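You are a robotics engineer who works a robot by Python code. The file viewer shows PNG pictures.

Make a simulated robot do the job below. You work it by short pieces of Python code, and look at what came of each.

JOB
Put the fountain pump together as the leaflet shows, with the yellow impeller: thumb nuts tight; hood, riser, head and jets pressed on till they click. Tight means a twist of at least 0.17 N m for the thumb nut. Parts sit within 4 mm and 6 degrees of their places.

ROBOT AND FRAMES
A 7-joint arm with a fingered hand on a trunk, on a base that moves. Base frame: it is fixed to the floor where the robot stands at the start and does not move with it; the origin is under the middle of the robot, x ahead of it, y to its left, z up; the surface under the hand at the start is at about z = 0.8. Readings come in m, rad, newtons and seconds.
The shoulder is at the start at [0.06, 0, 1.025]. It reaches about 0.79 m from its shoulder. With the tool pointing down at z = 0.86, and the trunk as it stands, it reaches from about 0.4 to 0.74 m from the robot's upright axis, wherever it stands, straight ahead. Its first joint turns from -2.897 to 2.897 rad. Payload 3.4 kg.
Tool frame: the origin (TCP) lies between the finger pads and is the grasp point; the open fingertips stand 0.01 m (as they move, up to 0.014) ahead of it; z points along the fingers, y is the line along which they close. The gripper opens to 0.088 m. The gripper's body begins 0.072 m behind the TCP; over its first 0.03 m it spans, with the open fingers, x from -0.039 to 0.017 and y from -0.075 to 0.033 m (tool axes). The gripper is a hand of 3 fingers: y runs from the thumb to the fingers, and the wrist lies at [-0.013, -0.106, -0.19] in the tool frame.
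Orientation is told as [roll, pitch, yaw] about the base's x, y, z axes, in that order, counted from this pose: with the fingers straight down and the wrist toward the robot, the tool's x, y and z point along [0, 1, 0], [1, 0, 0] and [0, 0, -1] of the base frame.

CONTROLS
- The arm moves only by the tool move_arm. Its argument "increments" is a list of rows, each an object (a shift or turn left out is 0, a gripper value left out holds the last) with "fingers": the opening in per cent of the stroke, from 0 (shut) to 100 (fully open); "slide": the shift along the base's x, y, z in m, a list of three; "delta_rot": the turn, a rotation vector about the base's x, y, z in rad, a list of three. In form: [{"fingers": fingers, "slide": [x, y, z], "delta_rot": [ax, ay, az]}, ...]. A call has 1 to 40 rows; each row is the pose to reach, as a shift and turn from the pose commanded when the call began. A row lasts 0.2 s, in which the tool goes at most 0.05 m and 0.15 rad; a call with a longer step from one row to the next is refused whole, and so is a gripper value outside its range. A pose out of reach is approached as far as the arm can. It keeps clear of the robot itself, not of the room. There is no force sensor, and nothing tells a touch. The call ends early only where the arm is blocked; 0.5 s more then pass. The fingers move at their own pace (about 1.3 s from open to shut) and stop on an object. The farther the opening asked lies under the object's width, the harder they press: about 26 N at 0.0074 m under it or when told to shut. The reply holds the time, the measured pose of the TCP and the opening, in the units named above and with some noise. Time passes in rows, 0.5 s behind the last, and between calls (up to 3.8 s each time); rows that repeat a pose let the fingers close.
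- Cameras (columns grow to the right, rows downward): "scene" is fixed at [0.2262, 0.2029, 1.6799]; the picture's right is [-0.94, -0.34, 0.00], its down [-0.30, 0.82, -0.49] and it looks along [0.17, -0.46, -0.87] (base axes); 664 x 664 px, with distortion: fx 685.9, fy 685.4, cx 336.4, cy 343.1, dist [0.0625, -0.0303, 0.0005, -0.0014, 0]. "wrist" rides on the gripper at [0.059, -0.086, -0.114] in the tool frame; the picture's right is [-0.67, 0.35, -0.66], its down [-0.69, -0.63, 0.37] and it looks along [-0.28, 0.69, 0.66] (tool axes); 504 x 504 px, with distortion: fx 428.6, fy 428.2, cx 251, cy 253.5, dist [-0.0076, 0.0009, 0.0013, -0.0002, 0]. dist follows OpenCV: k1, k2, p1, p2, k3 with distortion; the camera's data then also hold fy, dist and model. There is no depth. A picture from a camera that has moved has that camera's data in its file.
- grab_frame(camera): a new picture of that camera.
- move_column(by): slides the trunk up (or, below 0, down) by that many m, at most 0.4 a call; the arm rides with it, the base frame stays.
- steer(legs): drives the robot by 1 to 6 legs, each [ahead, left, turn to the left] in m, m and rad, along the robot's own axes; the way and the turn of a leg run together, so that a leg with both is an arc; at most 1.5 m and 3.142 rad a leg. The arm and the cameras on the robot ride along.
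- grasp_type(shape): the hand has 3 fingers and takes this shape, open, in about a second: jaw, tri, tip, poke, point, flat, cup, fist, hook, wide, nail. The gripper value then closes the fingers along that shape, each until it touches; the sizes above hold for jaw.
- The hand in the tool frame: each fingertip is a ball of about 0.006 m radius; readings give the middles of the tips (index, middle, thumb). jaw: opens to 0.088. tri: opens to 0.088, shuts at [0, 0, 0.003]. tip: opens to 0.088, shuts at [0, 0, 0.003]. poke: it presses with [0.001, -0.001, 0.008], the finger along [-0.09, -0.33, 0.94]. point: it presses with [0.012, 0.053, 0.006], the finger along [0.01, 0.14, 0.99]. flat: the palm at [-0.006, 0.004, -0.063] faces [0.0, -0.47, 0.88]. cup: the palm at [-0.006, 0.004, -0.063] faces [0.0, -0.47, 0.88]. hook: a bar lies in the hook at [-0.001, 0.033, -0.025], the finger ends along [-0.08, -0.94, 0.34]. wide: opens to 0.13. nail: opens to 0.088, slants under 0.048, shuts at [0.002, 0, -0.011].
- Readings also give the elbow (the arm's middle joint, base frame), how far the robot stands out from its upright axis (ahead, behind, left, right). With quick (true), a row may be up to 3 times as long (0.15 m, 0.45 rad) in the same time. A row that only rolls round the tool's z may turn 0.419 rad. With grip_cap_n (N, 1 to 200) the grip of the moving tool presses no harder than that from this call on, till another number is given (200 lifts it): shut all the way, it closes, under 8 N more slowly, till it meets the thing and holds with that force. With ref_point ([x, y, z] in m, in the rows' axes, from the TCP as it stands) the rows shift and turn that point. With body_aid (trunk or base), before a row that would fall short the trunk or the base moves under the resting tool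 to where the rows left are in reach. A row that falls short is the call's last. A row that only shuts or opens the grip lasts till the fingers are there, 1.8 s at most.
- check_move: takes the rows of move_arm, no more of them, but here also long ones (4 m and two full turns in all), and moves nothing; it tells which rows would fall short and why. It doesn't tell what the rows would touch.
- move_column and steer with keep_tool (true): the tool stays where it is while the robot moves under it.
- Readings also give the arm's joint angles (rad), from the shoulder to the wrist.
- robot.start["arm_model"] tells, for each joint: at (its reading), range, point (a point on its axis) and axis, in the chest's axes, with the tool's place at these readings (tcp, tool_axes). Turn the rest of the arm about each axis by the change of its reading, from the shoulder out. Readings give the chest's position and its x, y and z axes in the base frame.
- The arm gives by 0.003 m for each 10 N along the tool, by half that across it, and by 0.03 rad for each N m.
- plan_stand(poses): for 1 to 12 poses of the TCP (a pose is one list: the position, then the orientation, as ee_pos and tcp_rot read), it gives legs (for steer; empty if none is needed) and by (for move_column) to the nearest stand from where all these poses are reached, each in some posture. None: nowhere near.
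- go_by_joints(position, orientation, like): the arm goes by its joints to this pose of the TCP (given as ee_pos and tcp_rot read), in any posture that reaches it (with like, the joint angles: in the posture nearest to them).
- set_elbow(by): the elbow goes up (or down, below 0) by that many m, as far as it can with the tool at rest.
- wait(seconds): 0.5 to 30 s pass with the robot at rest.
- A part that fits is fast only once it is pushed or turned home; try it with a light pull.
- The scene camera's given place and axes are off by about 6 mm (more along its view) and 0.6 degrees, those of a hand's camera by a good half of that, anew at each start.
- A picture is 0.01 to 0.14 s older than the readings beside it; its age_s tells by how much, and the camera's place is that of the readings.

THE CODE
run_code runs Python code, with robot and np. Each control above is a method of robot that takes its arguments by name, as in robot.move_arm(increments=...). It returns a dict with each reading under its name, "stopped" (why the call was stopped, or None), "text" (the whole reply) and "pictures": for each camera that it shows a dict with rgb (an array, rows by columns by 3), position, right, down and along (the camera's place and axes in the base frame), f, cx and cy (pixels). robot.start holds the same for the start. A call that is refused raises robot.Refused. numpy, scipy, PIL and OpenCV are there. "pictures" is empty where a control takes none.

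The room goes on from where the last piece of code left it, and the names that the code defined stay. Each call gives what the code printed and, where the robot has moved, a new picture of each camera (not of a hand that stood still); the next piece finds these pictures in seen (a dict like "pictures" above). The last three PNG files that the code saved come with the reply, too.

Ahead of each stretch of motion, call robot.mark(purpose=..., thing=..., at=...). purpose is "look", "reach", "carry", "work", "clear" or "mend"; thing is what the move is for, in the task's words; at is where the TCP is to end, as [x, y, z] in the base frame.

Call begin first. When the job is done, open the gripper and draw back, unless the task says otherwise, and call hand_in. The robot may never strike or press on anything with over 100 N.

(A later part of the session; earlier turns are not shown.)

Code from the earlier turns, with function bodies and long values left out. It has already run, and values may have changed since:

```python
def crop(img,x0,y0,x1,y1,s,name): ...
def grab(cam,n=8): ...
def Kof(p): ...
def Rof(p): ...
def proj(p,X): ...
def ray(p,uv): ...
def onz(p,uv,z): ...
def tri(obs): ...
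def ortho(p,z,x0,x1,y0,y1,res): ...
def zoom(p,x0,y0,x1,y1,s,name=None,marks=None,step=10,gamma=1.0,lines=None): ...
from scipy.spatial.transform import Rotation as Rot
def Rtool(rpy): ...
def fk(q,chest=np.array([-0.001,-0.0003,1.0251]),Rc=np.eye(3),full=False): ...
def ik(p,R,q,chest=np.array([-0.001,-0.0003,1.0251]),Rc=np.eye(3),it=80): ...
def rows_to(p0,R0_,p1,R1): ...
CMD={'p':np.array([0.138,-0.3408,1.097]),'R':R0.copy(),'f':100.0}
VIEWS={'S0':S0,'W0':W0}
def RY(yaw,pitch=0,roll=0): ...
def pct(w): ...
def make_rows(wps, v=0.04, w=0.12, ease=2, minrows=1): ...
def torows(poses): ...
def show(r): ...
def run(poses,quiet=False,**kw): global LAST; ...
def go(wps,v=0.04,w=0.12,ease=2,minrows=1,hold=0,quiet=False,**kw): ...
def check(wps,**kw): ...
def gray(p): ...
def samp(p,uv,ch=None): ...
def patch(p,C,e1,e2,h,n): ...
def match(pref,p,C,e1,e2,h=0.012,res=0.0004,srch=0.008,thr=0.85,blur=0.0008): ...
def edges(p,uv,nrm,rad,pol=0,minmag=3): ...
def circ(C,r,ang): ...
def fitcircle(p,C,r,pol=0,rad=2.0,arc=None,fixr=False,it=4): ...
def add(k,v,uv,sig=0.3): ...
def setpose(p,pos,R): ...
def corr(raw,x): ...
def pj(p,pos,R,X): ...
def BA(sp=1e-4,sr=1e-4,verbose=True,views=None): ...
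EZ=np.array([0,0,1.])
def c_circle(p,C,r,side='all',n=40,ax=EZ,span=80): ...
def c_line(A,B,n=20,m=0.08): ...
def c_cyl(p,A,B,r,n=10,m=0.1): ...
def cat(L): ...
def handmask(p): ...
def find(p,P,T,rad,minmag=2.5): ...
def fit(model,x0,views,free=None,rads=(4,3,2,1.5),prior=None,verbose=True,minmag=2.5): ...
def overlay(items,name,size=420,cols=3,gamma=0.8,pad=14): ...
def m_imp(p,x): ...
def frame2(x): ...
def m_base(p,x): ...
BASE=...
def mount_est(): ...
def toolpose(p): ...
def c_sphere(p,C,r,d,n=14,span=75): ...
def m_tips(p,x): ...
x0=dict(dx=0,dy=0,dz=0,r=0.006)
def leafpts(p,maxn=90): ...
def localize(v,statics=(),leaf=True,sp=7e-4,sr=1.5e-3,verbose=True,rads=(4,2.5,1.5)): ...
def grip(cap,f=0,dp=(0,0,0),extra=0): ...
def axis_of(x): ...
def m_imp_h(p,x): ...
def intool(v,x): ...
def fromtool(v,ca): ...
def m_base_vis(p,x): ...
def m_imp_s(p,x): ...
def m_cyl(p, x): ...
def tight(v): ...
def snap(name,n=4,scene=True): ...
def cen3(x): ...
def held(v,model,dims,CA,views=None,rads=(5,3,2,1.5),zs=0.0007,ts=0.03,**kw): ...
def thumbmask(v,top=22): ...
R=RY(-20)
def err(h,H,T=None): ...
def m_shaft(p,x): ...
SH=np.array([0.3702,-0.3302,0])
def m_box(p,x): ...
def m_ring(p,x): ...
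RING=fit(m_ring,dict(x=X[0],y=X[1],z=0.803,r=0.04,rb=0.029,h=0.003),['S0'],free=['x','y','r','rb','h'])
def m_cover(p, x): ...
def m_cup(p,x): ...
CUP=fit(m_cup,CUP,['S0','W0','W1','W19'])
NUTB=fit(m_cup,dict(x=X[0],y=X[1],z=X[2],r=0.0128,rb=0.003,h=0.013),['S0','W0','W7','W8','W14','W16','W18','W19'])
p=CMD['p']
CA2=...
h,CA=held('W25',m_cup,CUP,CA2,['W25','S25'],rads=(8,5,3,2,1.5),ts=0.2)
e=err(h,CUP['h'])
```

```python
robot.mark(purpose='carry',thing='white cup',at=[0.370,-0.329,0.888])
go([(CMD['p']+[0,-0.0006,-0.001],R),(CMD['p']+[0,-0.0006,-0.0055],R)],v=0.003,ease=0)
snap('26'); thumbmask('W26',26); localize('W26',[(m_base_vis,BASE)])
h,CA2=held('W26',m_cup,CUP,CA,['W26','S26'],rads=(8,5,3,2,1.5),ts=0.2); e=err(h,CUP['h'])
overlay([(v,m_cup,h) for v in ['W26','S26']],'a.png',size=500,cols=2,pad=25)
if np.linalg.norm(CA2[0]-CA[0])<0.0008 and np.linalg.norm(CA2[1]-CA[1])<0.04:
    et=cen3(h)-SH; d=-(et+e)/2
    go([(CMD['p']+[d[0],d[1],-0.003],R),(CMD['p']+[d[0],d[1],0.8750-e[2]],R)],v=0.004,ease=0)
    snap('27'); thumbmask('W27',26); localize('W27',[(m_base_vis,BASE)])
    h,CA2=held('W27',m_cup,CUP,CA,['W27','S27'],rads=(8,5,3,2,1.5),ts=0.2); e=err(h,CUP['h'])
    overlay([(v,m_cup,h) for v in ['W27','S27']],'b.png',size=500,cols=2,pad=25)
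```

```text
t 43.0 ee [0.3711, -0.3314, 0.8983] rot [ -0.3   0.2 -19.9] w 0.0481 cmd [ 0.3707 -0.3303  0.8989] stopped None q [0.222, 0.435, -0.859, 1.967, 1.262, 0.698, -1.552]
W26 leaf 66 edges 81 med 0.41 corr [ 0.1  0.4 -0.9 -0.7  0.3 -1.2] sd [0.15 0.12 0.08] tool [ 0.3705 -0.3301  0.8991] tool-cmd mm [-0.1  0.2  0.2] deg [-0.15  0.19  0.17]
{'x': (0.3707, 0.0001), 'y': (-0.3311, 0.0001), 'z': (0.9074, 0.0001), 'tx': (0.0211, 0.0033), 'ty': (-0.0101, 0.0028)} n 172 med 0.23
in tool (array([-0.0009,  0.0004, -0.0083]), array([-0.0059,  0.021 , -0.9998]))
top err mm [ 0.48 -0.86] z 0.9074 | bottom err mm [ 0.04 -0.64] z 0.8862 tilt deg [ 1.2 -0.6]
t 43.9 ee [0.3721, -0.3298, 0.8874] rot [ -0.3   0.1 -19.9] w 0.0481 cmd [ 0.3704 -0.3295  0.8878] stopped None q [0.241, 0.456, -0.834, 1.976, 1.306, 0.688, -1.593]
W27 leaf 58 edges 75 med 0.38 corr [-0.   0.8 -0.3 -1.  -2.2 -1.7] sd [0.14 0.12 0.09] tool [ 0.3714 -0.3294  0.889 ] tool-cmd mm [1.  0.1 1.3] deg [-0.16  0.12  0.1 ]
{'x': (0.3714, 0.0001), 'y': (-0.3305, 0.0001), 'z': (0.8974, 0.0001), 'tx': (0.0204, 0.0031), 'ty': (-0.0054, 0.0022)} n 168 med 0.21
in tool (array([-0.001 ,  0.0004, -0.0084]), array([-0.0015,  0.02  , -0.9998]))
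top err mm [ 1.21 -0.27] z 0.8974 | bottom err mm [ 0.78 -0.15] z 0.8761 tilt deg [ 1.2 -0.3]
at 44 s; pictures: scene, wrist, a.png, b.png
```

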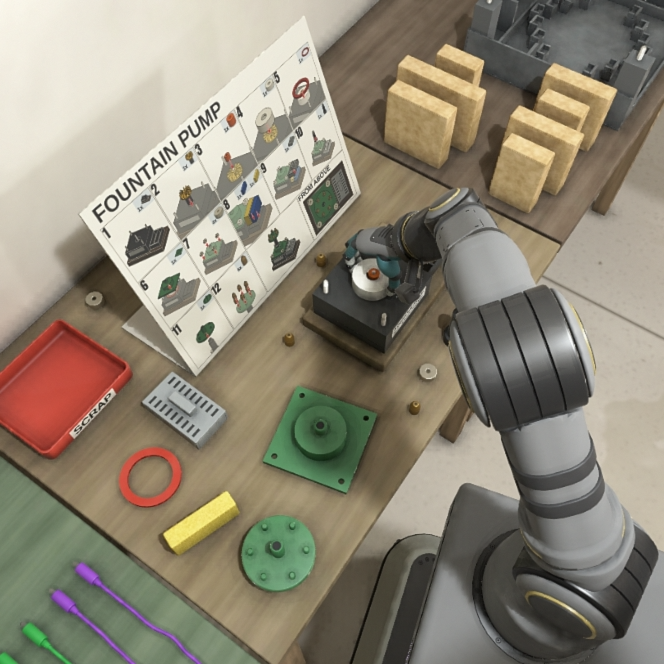

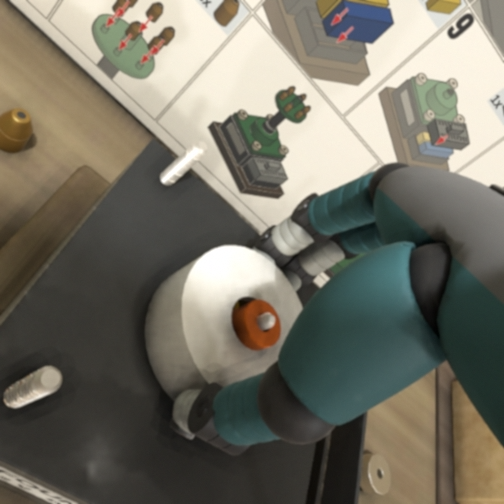

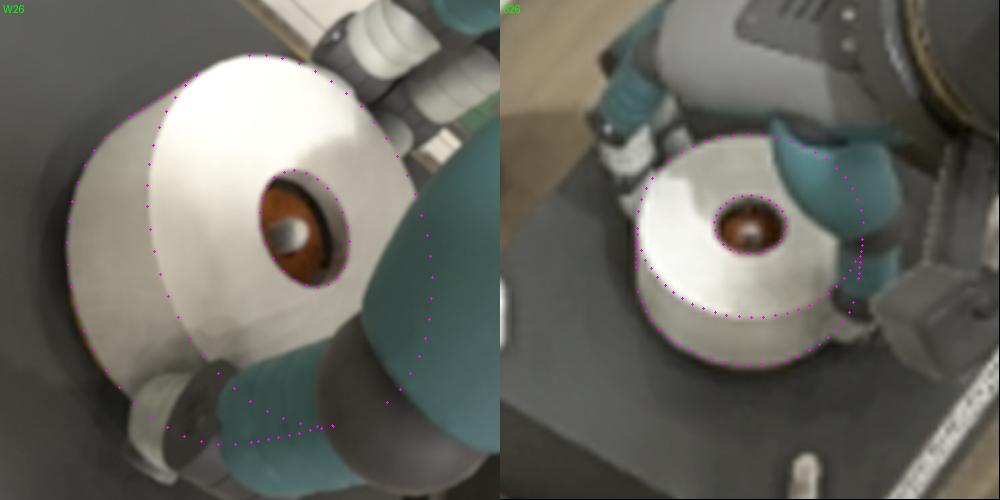

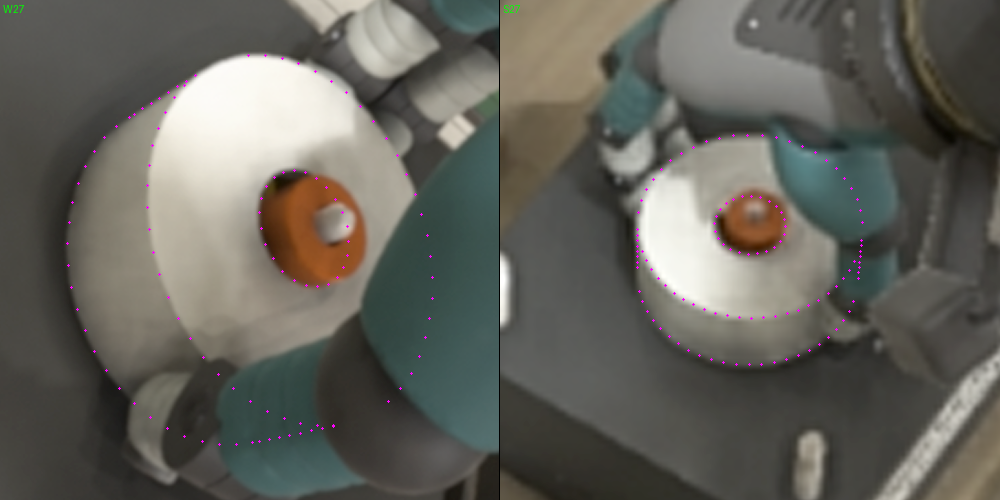

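```python
p=CMD['p']+[-0.0008,0.0002,-0.0012]
run([(p,R,0)],quiet=True)
robot.mark(purpose='clear',thing='white cup',at=[float(p[0]),float(p[1]),0.94])
run([(p,R,80)])
Rr=RY(-12)
robot.mark(purpose='reach',thing='red seal ring',at=[RING['x'],RING['y'],0.808])
go([(p+[0,0,0.045],R,84),((0.42,-0.21,0.955),RY(-16),94),((0.495,-0.065,0.925),Rr,100)]); snap('28')
go([((RING['x'],RING['y']+0.0015,0.848),Rr,100)]); snap('29')
localize('W28',[]); localize('W29',[])
zoom(VIEWS['W28'],0,0,504,504,2,'a.png',step=20); zoom(VIEWS['W29'],40,200,340,500,4,'b.png');zoom(VIEWS['S29'],320,220,430,330,6,'c.png')
```

```text
t 45.7 ee [0.3704, -0.3303, 0.8869] rot [ -0.3   0.1 -19.9] w 0.0695 cmd [ 0.3696 -0.3293  0.8866] stopped None q [0.244, 0.457, -0.831, 1.977, 1.312, 0.686, -1.602]
t 49.2 ee [0.4968, -0.0622, 0.9258] rot [ -0.3  -0.1 -12. ] w 0.0821 cmd [ 0.495 -0.065  0.925] stopped None q [-0.649, 0.19, -0.857, 2.1, 0.377, 0.284, -0.272]
t 50.9 ee [0.558, 0.0172, 0.8474] rot [ -0.3  -0.1 -11.9] w 0.0821 cmd [0.5587 0.016  0.848 ] stopped None q [-0.597, 0.583, -0.621, 1.88, 0.597, 0.178, -0.187]
W28 leaf 26 edges 0 med 0.39 corr [-1.6  0.4  0.2 -0.1  1.5 -1.2] sd [0.36 0.34 0.45] tool [ 0.4954 -0.0631  0.9263] tool-cmd mm [0.4 1.9 1.3] deg [-0.32  0.06  0.02]
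W29 leaf 0 edges 0 med None corr [0. 0. 0. 0. 0. 0.] sd [0.7 0.7 0.7] tool [0.5598 0.0169 0.8491] tool-cmd mm [1.1 0.9 1.1] deg [-0.49  0.02  0.08]
at 51 s; pictures: scene, wrist, a.png, b.png, c.png
```

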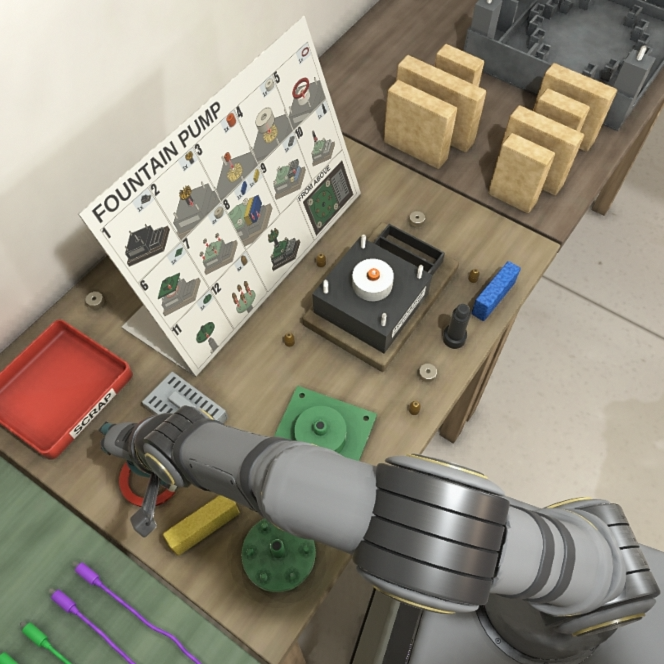

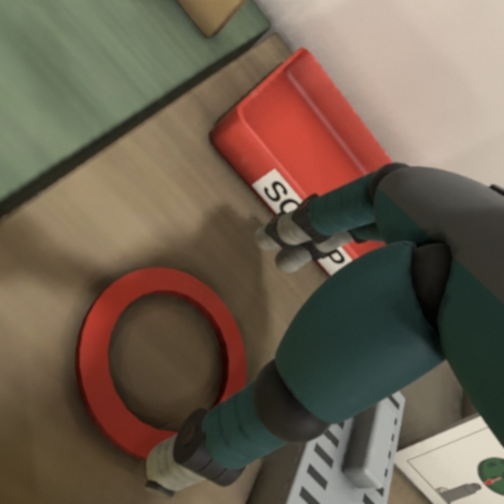

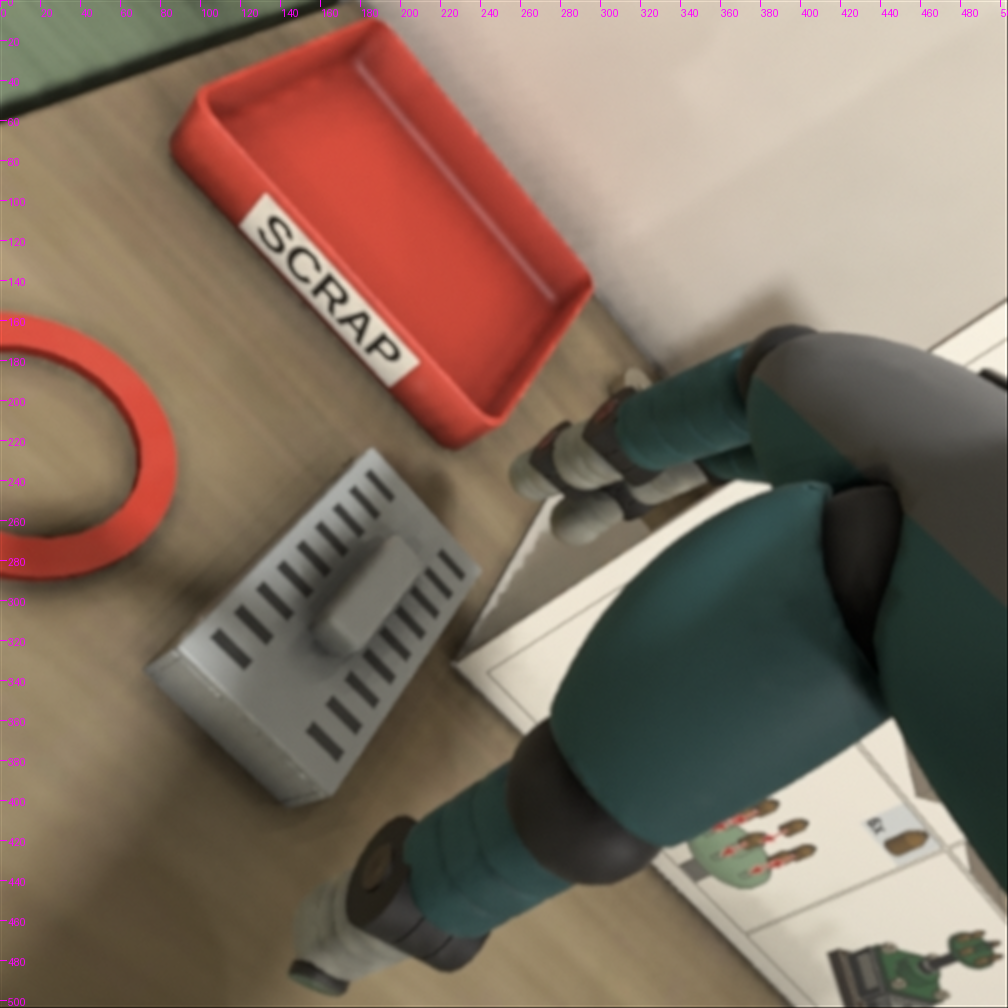

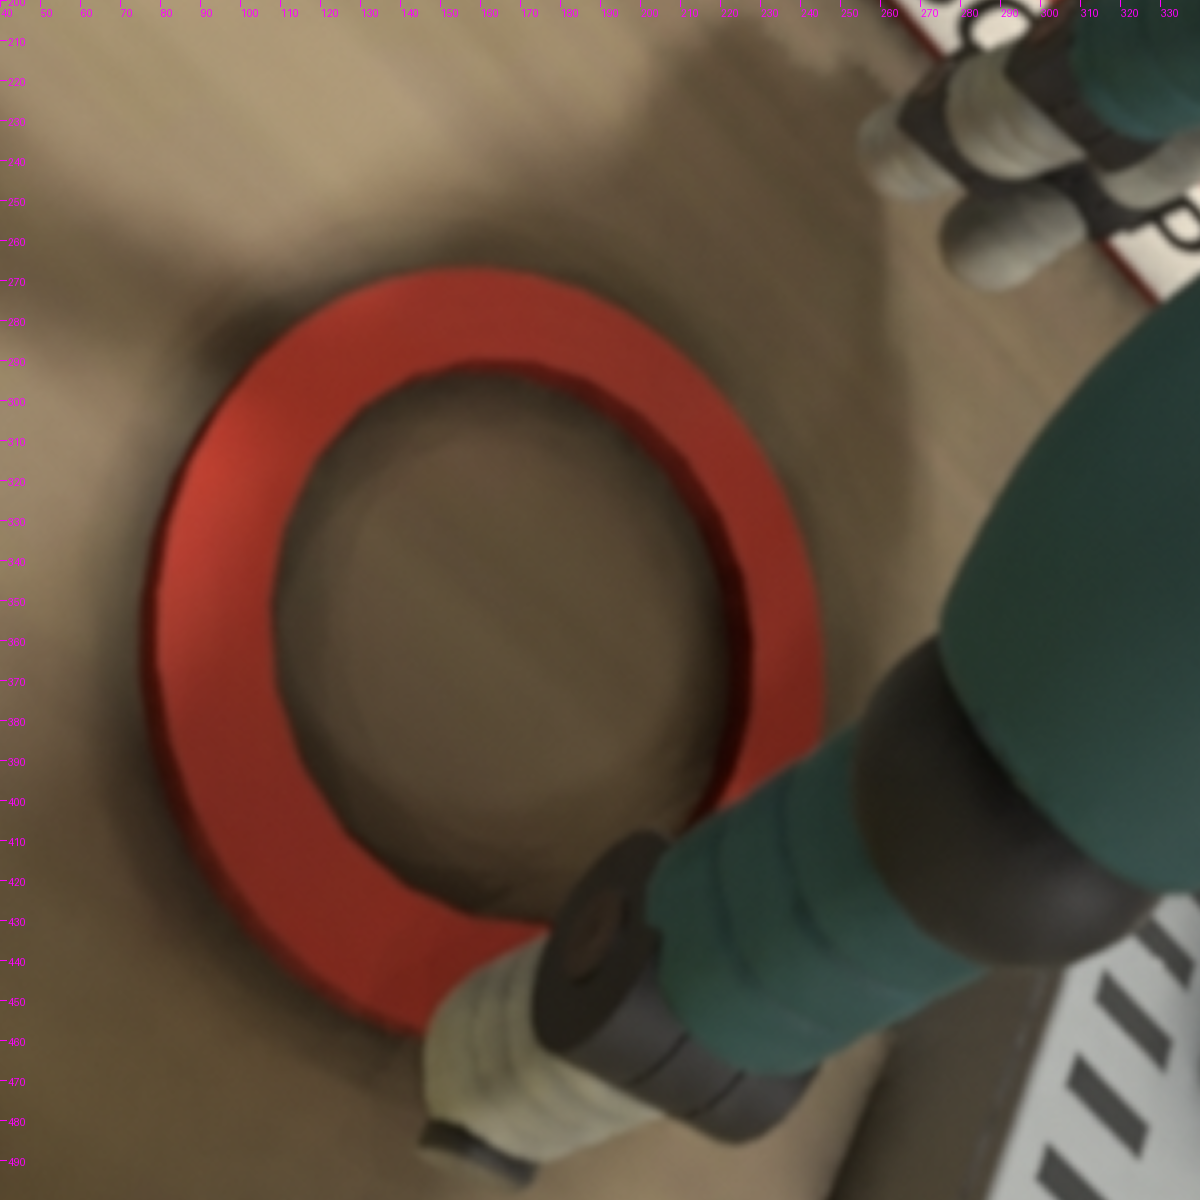

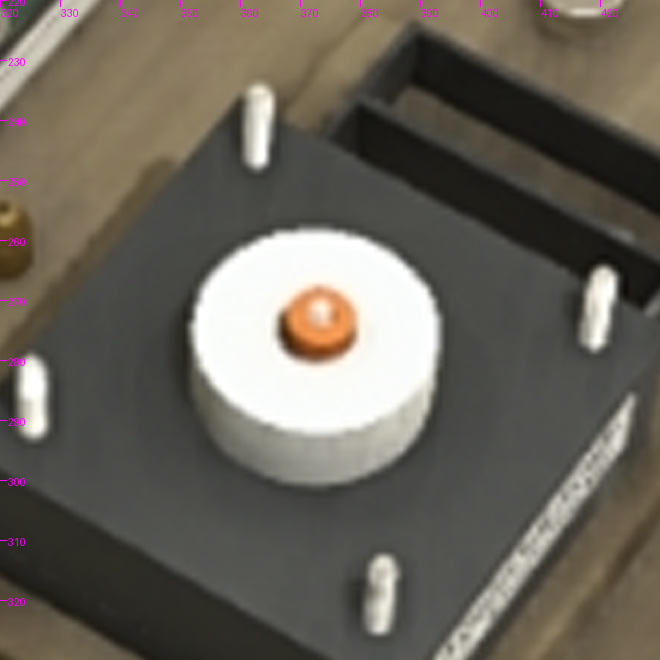

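```python
print(LAST['text'])
for v in ['W28','W29']: tight(v)
def m_ring_top(p,x):
    c=cen3(x); a=axis_of(x)
    return [c_circle(p,c,x['r'],ax=a,n=70),c_circle(p,c,x['rb'],ax=a,n=60)]
def m_ring_bot(p,x):
    c=cen3(x); a=axis_of(x)
    return [c_circle(p,c-a*x['h'],x['r'],'near',ax=a,n=30,span=45),c_circle(p,c-a*x['h'],x['rb'],'far',ax=a,n=30,span=45)]
RING.update(z=0.8045,h=0.004,rb=0.030)
RING=fit(m_ring_top,RING,['S0','W28'],free=['x','y','z','r','rb'])
localize('W29',[(m_ring_top,RING)],leaf=False,rads=(6,4,2,1.5))
RING=fit(m_ring_top,RING,['S0','W28','W29'],free=['x','y','z','r','rb'])
RING=fit(m_ring_bot,RING,['W29'],free=['h'],rads=(2,1.5),minmag=1)
overlay([(v,lambda p,x:m_ring_top(p,x)+m_ring_bot(p,x),RING) for v in ['S0','W28','W29']]+[('W29',m_tips,x0)],'a.png',size=640,cols=2,gamma=0.6)
print(intool('W29',RING))
CUP2=fit(m_cup,dict(CUP,x=SH[0],y=SH[1],z=0.8963),['S28','S29'],free=['x','y'])
```

```text
t: 50.9
ee_pos: [0.558, 0.0172, 0.8474]
tcp_rot: [-0.006, -0.002, -0.208]
gripper_width: 0.0821
shape: jaw
fingertips: [[0.0052, 0.0489, 0.0019], [-0.0092, 0.0503, 0.0038], [0.0, -0.0495, 0.0006]]
joint angles: [-0.597, 0.583, -0.621, 1.88, 0.597, 0.178, -0.187]
elbow: [0.2078, 0.0771, 1.2273]
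joints allow a turn about the tool's z of: [2.094, -2.269]
trunk travel left (down, up): [-0.498, 0.092]
robot x, y, heading: [-0.0004, -0.0008, 0.0]
stands out: [0.621, 0.245, 0.237, 0.237]
chest position: [0.0001, 0.0011, 1.0246]
chest axes: [[1.0, 0.0, 0.0002], [0.0, 1.0, -0.0007], [-0.0002, 0.0007, 1.0]]
{'x': (0.5582, 0.0001), 'y': (0.0147, 0.0), 'z': (0.8043, 0.0002), 'r': (0.0399, 0.0), 'rb': (0.0293, 0.0)} n 204 med 0.11
W29 leaf 0 edges 104 med 0.25 corr [-1.2  1.5 -0.6  1.3  1.1 -0. ] sd [0.27 0.26 0.16] tool [0.5579 0.0173 0.848 ] tool-cmd mm [-0.8  1.3  0. ] deg [-0.45  0.11  0.05]
{'x': (0.5582, 0.0), 'y': (0.0147, 0.0), 'z': (0.8044, 0.0001), 'r': (0.04, 0.0), 'rb': (0.0293, 0.0)} n 308 med 0.12
{'h': (0.0047, 0.0)} n 60 med 0.18
(array([-0.0021,  0.0009,  0.0437]), array([-0.0082, -0.0003, -1.    ]))
{'x': (0.3711, 0.0001), 'y': (-0.3305, 0.0001)} n 218 med 0.19
at 51 s; pictures: a.png
```

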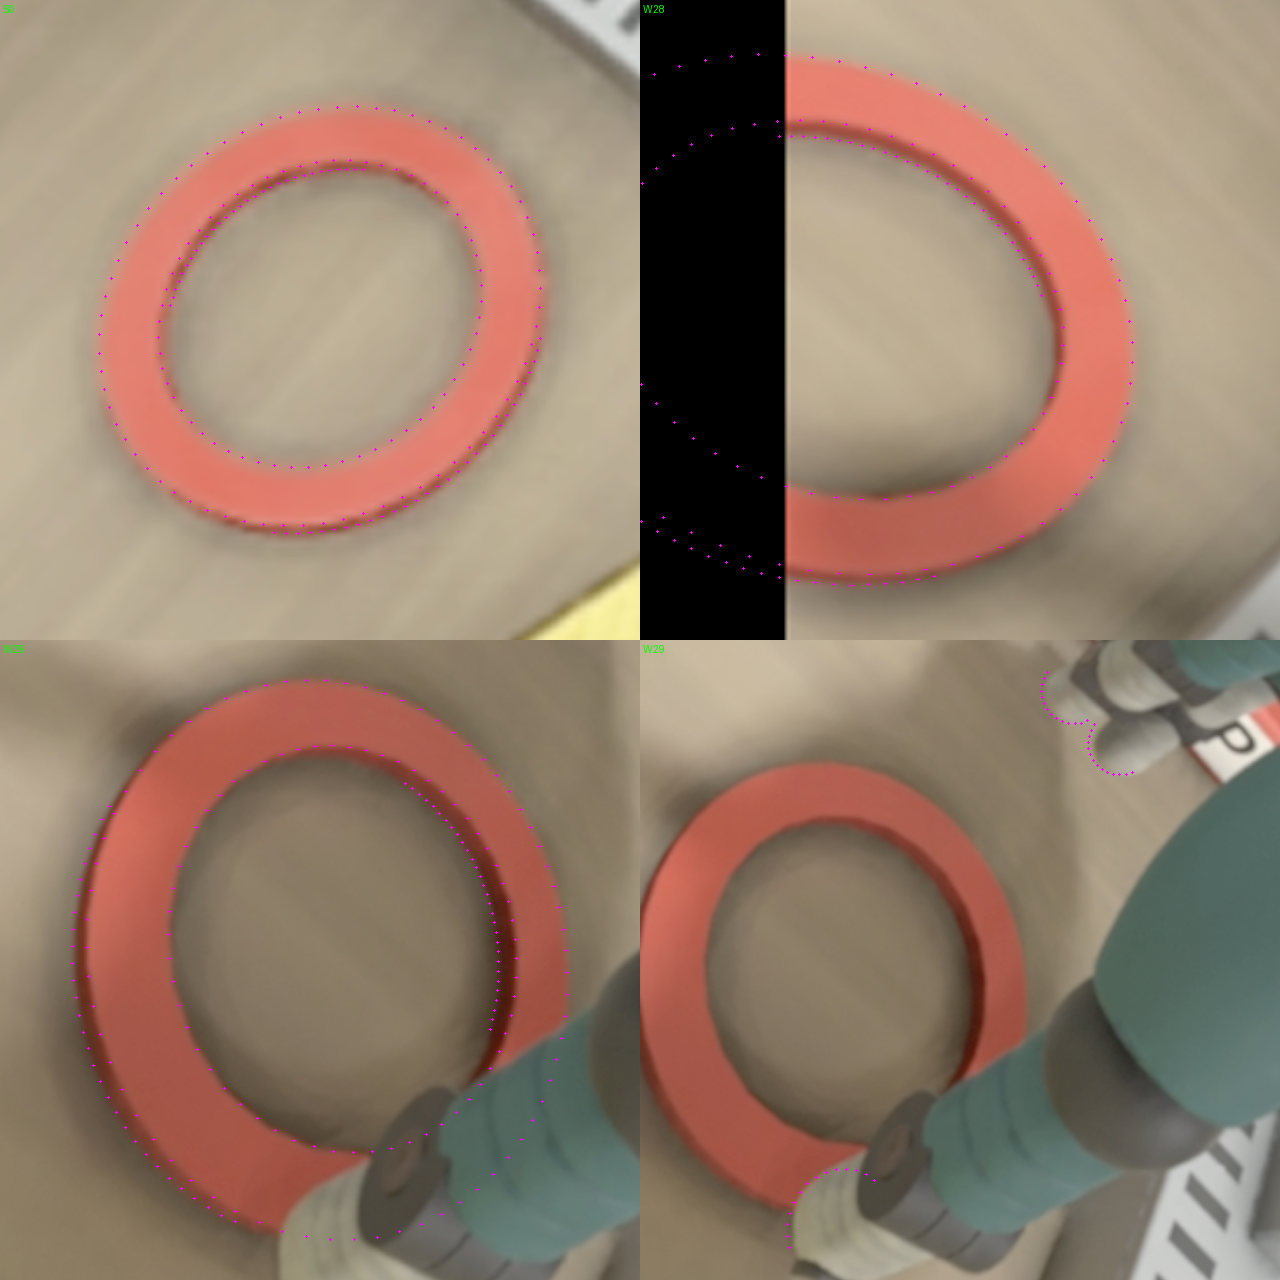

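```python
p=CMD['p']+Rr@np.array([-0.0002,0.0006,0]); 
go([((p[0],p[1],0.82),Rr),((p[0],p[1],0.8082),Rr)],v=0.014)
snap('30'); thumbmask('W30',26); localize('W30',[(m_ring_top,RING)],leaf=False,rads=(6,4,2,1.5)); CA=intool('W30',RING); print(CA,LAST['fingertips'])
if abs(CA[0][1])<0.002:
    grip(7); snap('31'); thumbmask('W31',26)
    h,CA=held('W31',m_ring_top,RING,CA,rads=(8,5,3,2,1.5),ts=0.1,zs=0.002)
    overlay([('W30',m_ring_top,RING),('W31',m_ring_top,h)],'a.png',size=640,cols=2,gamma=0.6,pad=35)
```

```text
t 52.2 ee [0.5593, 0.0164, 0.8095] rot [ -0.4  -0.4 -12. ] w 0.082 cmd [0.5592 0.0156 0.8082] stopped None q [-0.452, 0.648, -0.447, 1.88, 0.628, 0.056, -0.239]
W30 leaf 0 edges 78 med 0.24 corr [ 0.3  2.3  0.1  1.6  0.3 -0.1] sd [0.23 0.23 0.23] tool [0.5578 0.0157 0.8091] tool-cmd mm [-1.4  0.1  0.9] deg [-0.47 -0.19 -0.08]
(array([-0.001 ,  0.0006,  0.0047]), array([-0.0074,  0.0049, -1.    ])) [[0.0052, 0.0489, 0.0019], [-0.0087, 0.0499, 0.0028], [0.0, -0.0495, 0.0006]]
t 53.2 ee [0.5596, 0.0167, 0.8093] rot [ -0.4  -0.5 -11.9] w 0.0722 cmd [0.5592 0.0156 0.8082] stopped None q [-0.45, 0.648, -0.447, 1.88, 0.628, 0.056, -0.239]
tips [[0.0046, 0.0436, 0.0029], [-0.0096, 0.0457, 0.0037], [0.0, -0.0409, 0.0015]]
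{'x': (0.5628, 0.0002), 'y': (0.0156, 0.0001), 'z': (0.8057, 0.0003), 'tx': (-0.0096, 0.0036), 'ty': (0.0063, 0.0022)} n 78 med 0.13
in tool (array([-0.0013,  0.0032,  0.004 ]), array([-0.0025, -0.0049, -1.    ]))
at 53 s; pictures: scene, wrist, a.png
```

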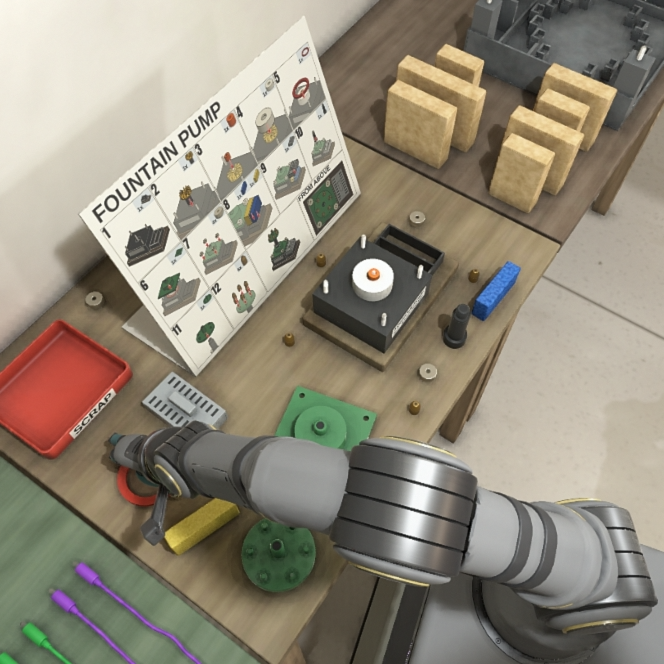

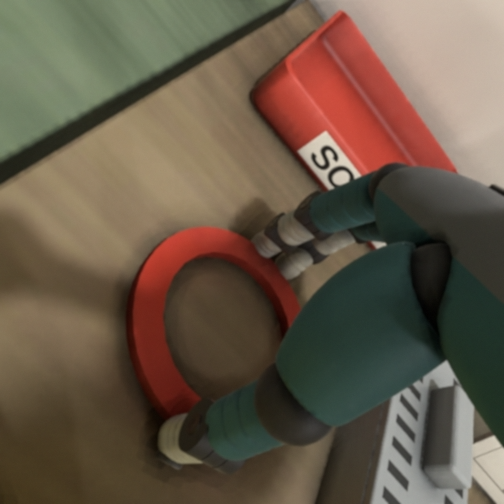

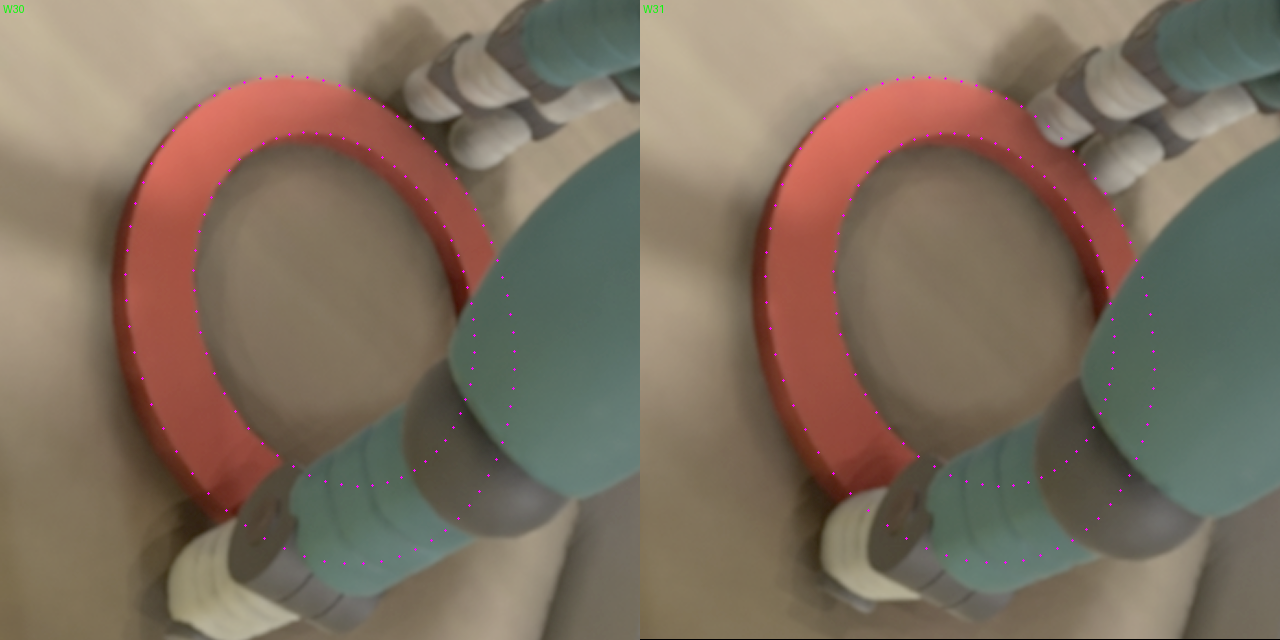

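```python
robot.mark(purpose='carry',thing='red seal ring',at=[0.368,-0.329,0.884])
go([(CMD['p']+[0,0,0.022],Rr)],v=0.008,ease=1)
snap('32'); thumbmask('W32',26)
h,CA2=held('W32',m_ring_top,RING,CA,rads=(10,6,3,2,1.5),ts=0.2,zs=0.004); print(LAST['fingertips'])
overlay([('W32',m_ring_top,h)],'a.png',size=640,cols=2,gamma=0.6,pad=35)
```

```text
t 54.6 ee [0.5594, 0.0149, 0.8301] rot [ -0.3  -0.1 -12. ] w 0.0437 cmd [0.5592 0.0156 0.8302] stopped None q [-0.52, 0.609, -0.532, 1.883, 0.611, 0.12, -0.215]
{'x': (0.5633, 0.0002), 'y': (0.0104, 0.0002), 'z': (0.8198, 0.0003), 'tx': (-0.1424, 0.007), 'ty': (0.1563, 0.0105)} n 27 med 0.6
in tool (array([-0.0032,  0.0055,  0.01  ]), array([ 0.1155, -0.164 , -0.9797]))
[[0.0053, 0.0313, 0.0022], [-0.0099, 0.0321, 0.0036], [0.0003, -0.0227, 0.003]]
at 55 s; pictures: scene, wrist, a.png
```

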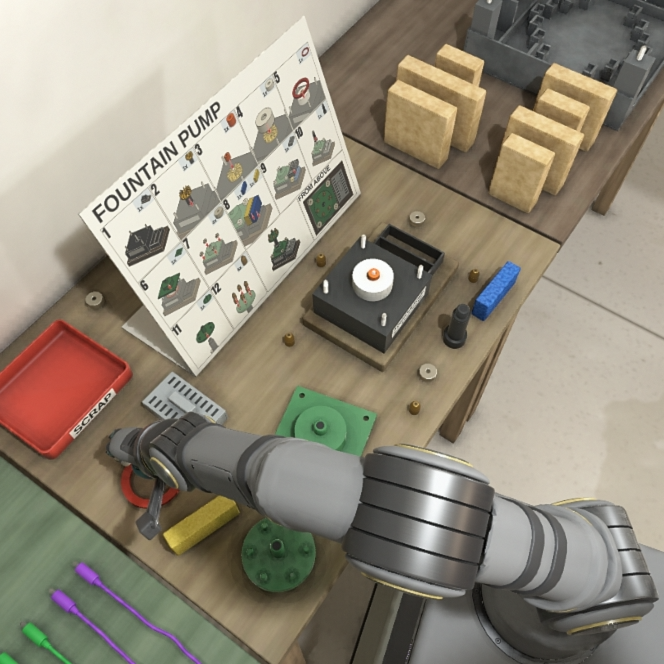

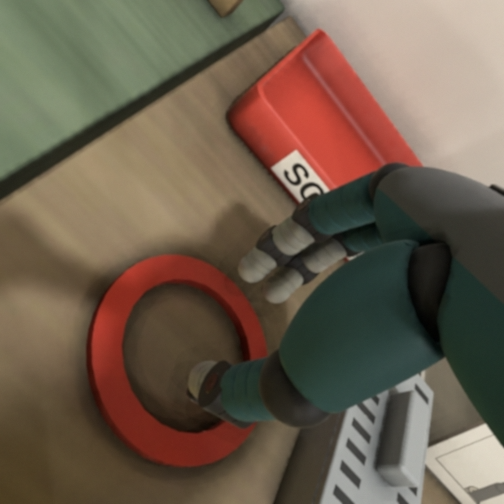

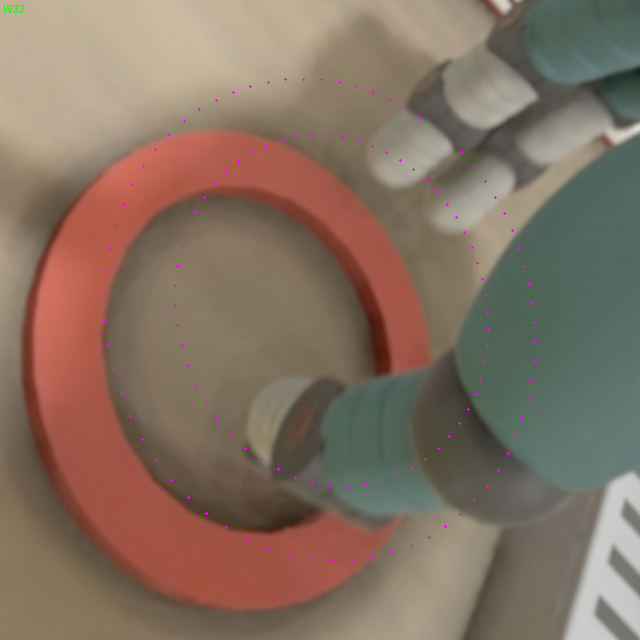

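```python
tight('W32')
t,Rt=toolpose(VIEWS['W32'])
RG=fit(m_ring_top,dict(RING,x=RING['x']+0.003),['W32'],free=['x','y'],rads=(8,5,3,1.5)); print(RG['x']-t[0],RG['y']-t[1],t)
RG2=fit(m_ring_top,dict(RG),['S32'],free=['x','y'],rads=(3,2,1.5))
Rp=RY(-12,0)
Rp=Rot.from_rotvec(np.radians(-1.2)*Rr[:,0]).as_matrix()@Rr
print('thumb dz',(Rp@np.array([0,-0.045,0]))[2])
g=np.array([RG2['x']*0.5+RG['x']*0.5,RG2['y']*0.5+RG['y']*0.5,0])+Rr@np.array([0.0015,-0.0008,0])+[0.0008,-0.0003,0]
robot.mark(purpose='mend',thing='red seal ring',at=[float(g[0]),float(g[1]),0.806])
run([(np.array([g[0],g[1],0.828]),Rp,100),(np.array([g[0],g[1],0.828]),Rp,100)],grip_cap_n=200)
go([((g[0],g[1],0.8052),Rp)],v=0.008,ease=1)
snap('33'); thumbmask('W33',26); localize('W33',[(m_ring_top,RG2)],leaf=False,rads=(6,4,2,1.5)); CA=intool('W33',RG2); print(CA,LAST['fingertips'])
t,Rt=toolpose(VIEWS['W33']); print(t+np.array(LAST['fingertips'])@Rt.T)
overlay([('W33',m_ring_top,RG2)],'a.png',size=640,cols=2,gamma=0.6,pad=45)
```

```text
{'x': (0.5561, 0.0), 'y': (0.0144, 0.0)} n 113 med 0.36
-0.0024492494302039702 -0.00034514998625024586 [0.5585 0.0148 0.8298]
{'x': (0.5548, 0.0001), 'y': (0.0154, 0.0001)} n 100 med 0.25
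thumb dz -0.0009424088947510629
t 55.7 ee [0.5565, 0.0155, 0.8274] rot [ -0.3  -1.2 -12. ] w 0.0832 cmd [0.5558 0.0162 0.828 ] stopped None q [-0.504, 0.593, -0.503, 1.915, 0.616, 0.072, -0.227]
t 56.8 ee [0.5559, 0.0156, 0.8082] rot [ -0.3  -1.7 -11.9] w 0.0824 cmd [0.5558 0.0162 0.8052] stopped None q [-0.426, 0.63, -0.408, 1.913, 0.616, 0.002, -0.239]
W33 leaf 0 edges 80 med 0.18 corr [-1.   0.7 -0.7  0.6  0.7 -0.1] sd [0.23 0.22 0.23] tool [0.5544 0.0158 0.8077] tool-cmd mm [-1.4 -0.5  2.5] deg [-0.38 -0.36  0.07]
(array([-0.0003,  0.0005,  0.0033]), array([-0.0052,  0.0284, -0.9996])) [[0.0047, 0.0492, 0.0018], [-0.0103, 0.0508, 0.0037], [0.0, -0.0503, 0.0001]]
[[ 0.6035  0.0102  0.8073]
 [ 0.602  -0.0048  0.8055]
 [ 0.5052  0.0262  0.8061]]
at 57 s; pictures: scene, wrist, a.png
```

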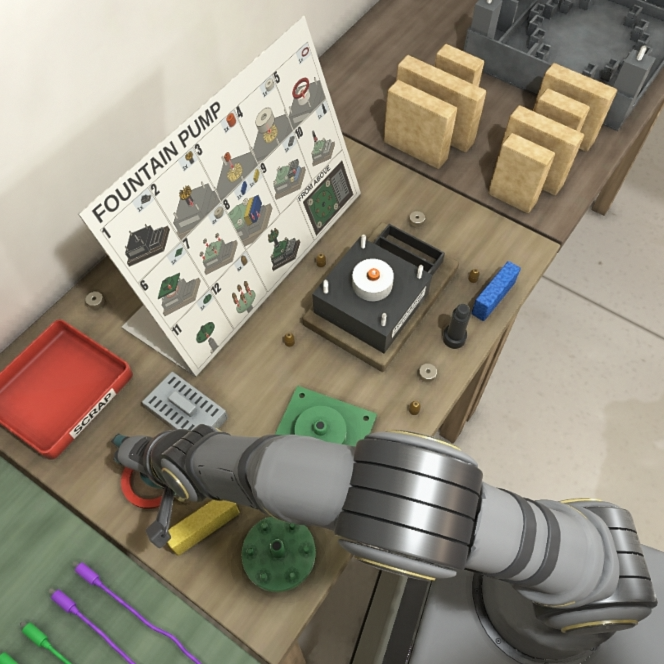

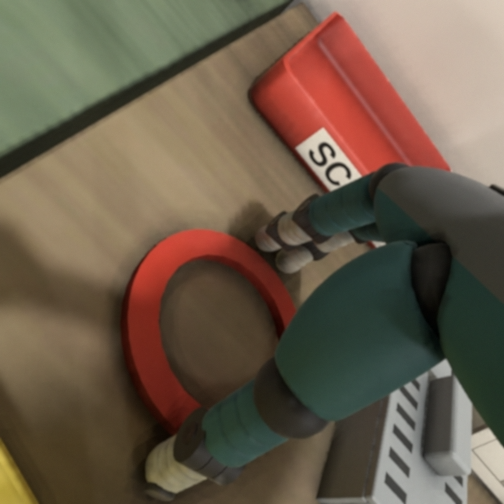

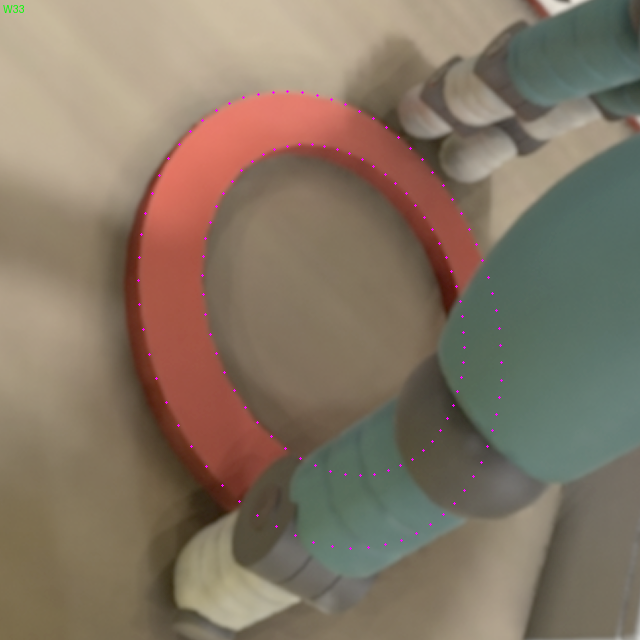

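```python
grip(8,extra=1); snap('34'); thumbmask('W34',26)
h,CA=held('W34',m_ring_top,RING,CA,rads=(8,5,3,2,1.5),ts=0.1,zs=0.002)
overlay([('W34',m_ring_top,h)],'a.png',size=800,cols=2,gamma=0.6,pad=35)
```

```text
t 57.8 ee [0.5571, 0.0157, 0.8072] rot [ -0.2  -1.3 -12. ] w 0.0753 cmd [0.5558 0.0162 0.8052] stopped None q [-0.428, 0.63, -0.414, 1.908, 0.616, 0.012, -0.239]
tips [[0.0052, 0.0412, 0.003], [-0.0098, 0.0462, 0.0034], [-0.0001, -0.0468, 0.0017]]
{'x': (0.5561, 0.0002), 'y': (0.015, 0.0001), 'z': (0.8051, 0.0003), 'tx': (-0.0099, 0.003), 'ty': (-0.0115, 0.0021)} n 78 med 0.14
in tool (array([-0.0006, -0.0006,  0.0033]), array([-0.0165,  0.0183, -0.9997]))
at 58 s; pictures: scene, wrist, a.png
```

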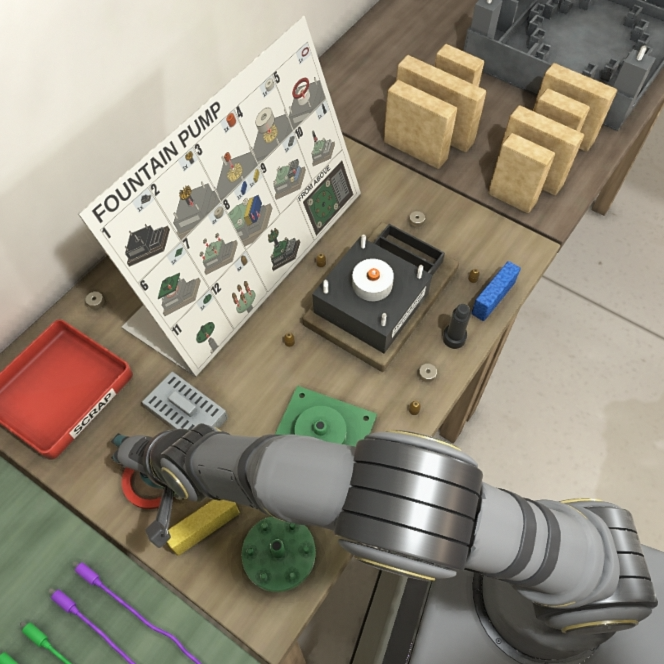

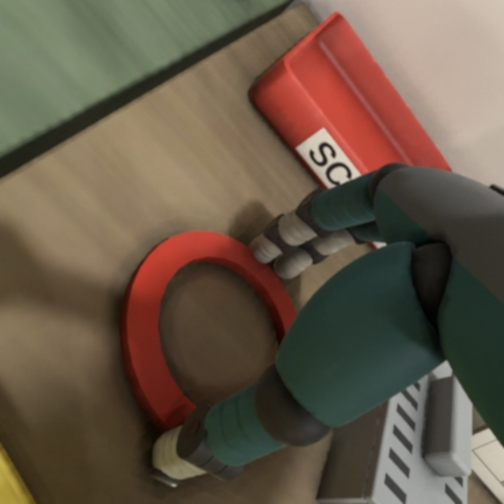

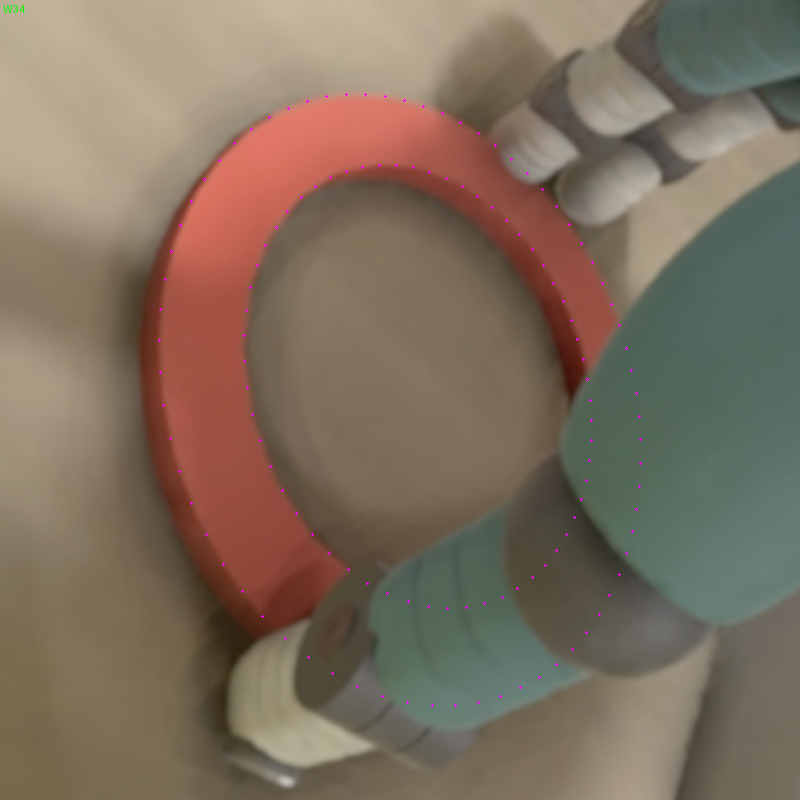

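```python
r=run([(CMD['p']+[0,0,0.001],Rp,82),(CMD['p']+[0,0,0.001],Rp,82)],grip_cap_n=2.5); print(r['fingertips'])
snap('35'); thumbmask('W35',26)
h,CA=held('W35',m_ring_top,RING,CA,rads=(8,5,3,2,1.5),ts=0.1,zs=0.002)
overlay([('W35',m_ring_top,h)],'a.png',size=800,cols=2,gamma=0.6,pad=35)
```

```text
t 58.8 ee [0.5554, 0.0165, 0.8086] rot [ -0.2  -1.2 -12. ] w 0.0741 cmd [0.5558 0.0162 0.8062] stopped None q [-0.431, 0.628, -0.417, 1.909, 0.616, 0.016, -0.239]
[[0.0059, 0.0406, 0.0023], [-0.0099, 0.044, 0.0032], [-0.0003, -0.0456, 0.0024]]
{'x': (0.5544, 0.0002), 'y': (0.0169, 0.0001), 'z': (0.8043, 0.0003), 'tx': (0.0001, 0.0034), 'ty': (-0.0015, 0.0022)} n 78 med 0.14
in tool (array([-0.0004, -0.0006,  0.0039]), array([-0.0036,  0.0221, -0.9998]))
at 59 s; pictures: scene, wrist, a.png
```

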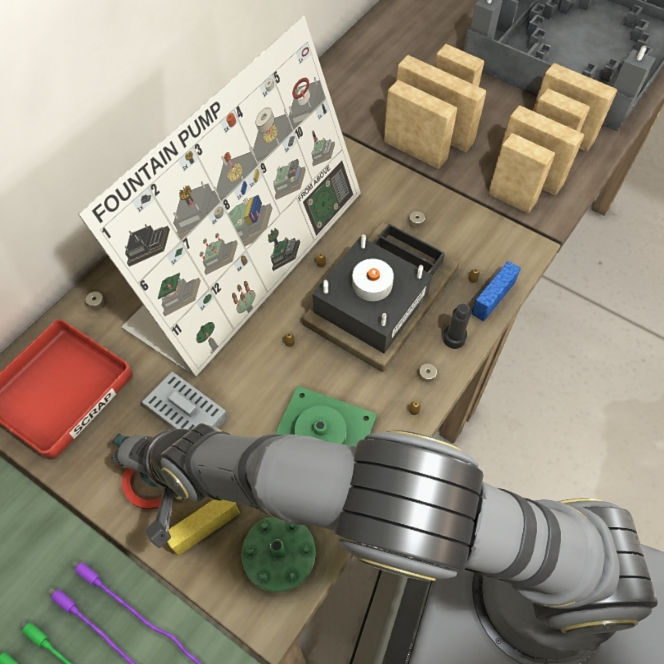

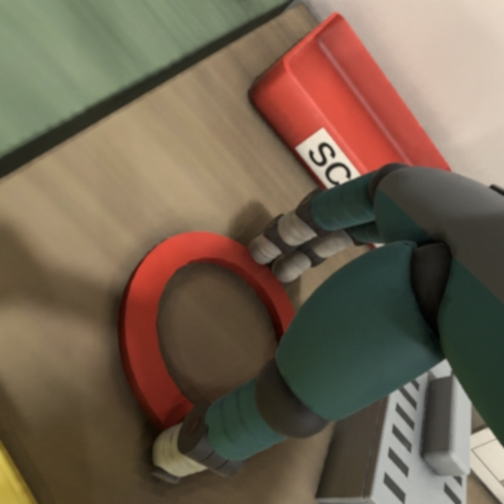

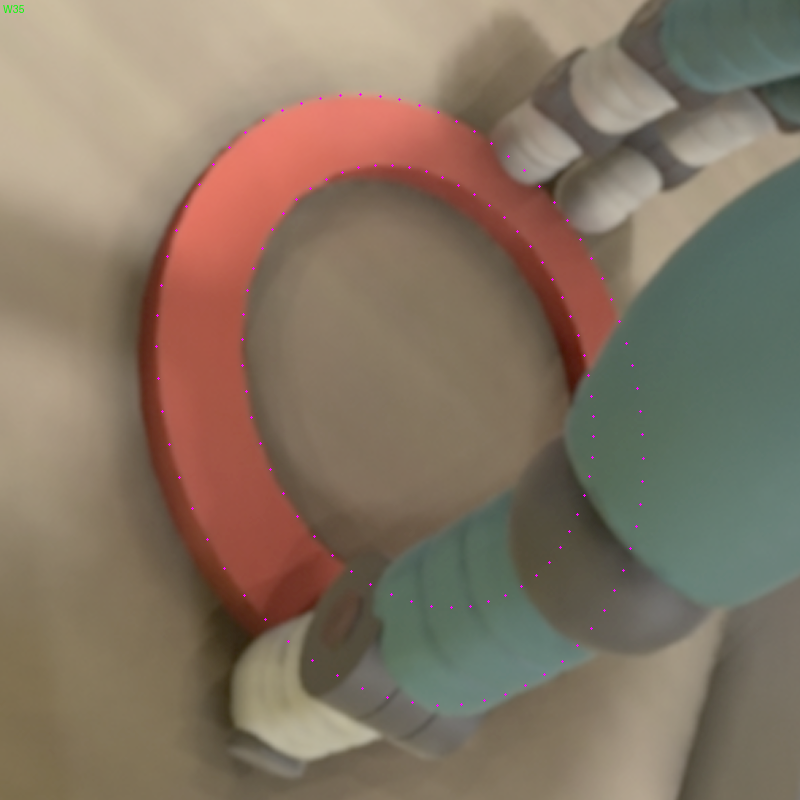

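```python
Rp=Rr@Rot.from_rotvec(np.radians([-0.4,-2.4,0])).as_matrix()
print(np.array([[0.005,0.044,0.0027],[-0.0095,0.045,0.0034],[0,-0.045,0.0019]])@Rp.T)
p=CMD['p'].copy()+Rr@np.array([0.001,-0.0005,0]); 
run([(CMD['p']+[0,0,0.001],CMD['R'],98)],grip_cap_n=200,quiet=True)
r=run([(np.array([p[0],p[1],0.8068]),Rp,98)]); print(r['fingertips'])
grip(3,extra=2); snap('36'); thumbmask('W36',26)
t,Rt=toolpose(VIEWS['W36']); ca=(CA[0],Rt.T@EZ)
h,CA=held('W36',m_ring_top,RING,ca,rads=(8,5,3,2,1.5),ts=0.02,zs=0.002)
f=np.array(LAST['fingertips'])-CA[0]; print('above ring top',f@CA[1],'radial',np.linalg.norm(f-np.outer(f@CA[1],CA[1]),axis=1)-0.04)
overlay([('W36',m_ring_top,h)],'a.png',size=800,cols=2,gamma=0.6,pad=35)
```

```text
[[ 0.0441 -0.0044 -0.0026]
 [ 0.042  -0.0188 -0.0027]
 [-0.044   0.0093 -0.0022]]
t 60.4 ee [0.5559, 0.015, 0.8075] rot [ -2.6  -1.1 -12. ] w 0.0819 cmd [0.5555 0.0173 0.8068] stopped None q [-0.55, 0.668, -0.534, 1.894, 0.628, 0.051, -0.206]
[[0.0049, 0.0485, 0.002], [-0.0099, 0.0514, 0.0033], [-0.0001, -0.0506, 0.0015]]
t 61.6 ee [0.5565, 0.0186, 0.8081] rot [ -2.7  -0.9 -12. ] w 0.0706 cmd [0.5555 0.0173 0.8068] stopped None q [-0.548, 0.67, -0.536, 1.888, 0.627, 0.059, -0.208]
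tips [[0.0049, 0.0432, 0.0029], [-0.0091, 0.0431, 0.0029], [0.0, -0.0457, 0.0022]]
{'x': (0.5567, 0.0002), 'y': (0.0143, 0.0001), 'z': (0.8042, 0.0003), 'tx': (0.0068, 0.0031), 'ty': (0.0011, 0.0019)} n 79 med 0.14
in tool (array([-0.0017,  0.0003,  0.0037]), array([-0.044 ,  0.0215, -0.9988]))
above ring top [0.0015 0.0021 0.0005] radial [0.0034 0.0034 0.0061]
at 62 s; pictures: scene, wrist, a.png
```

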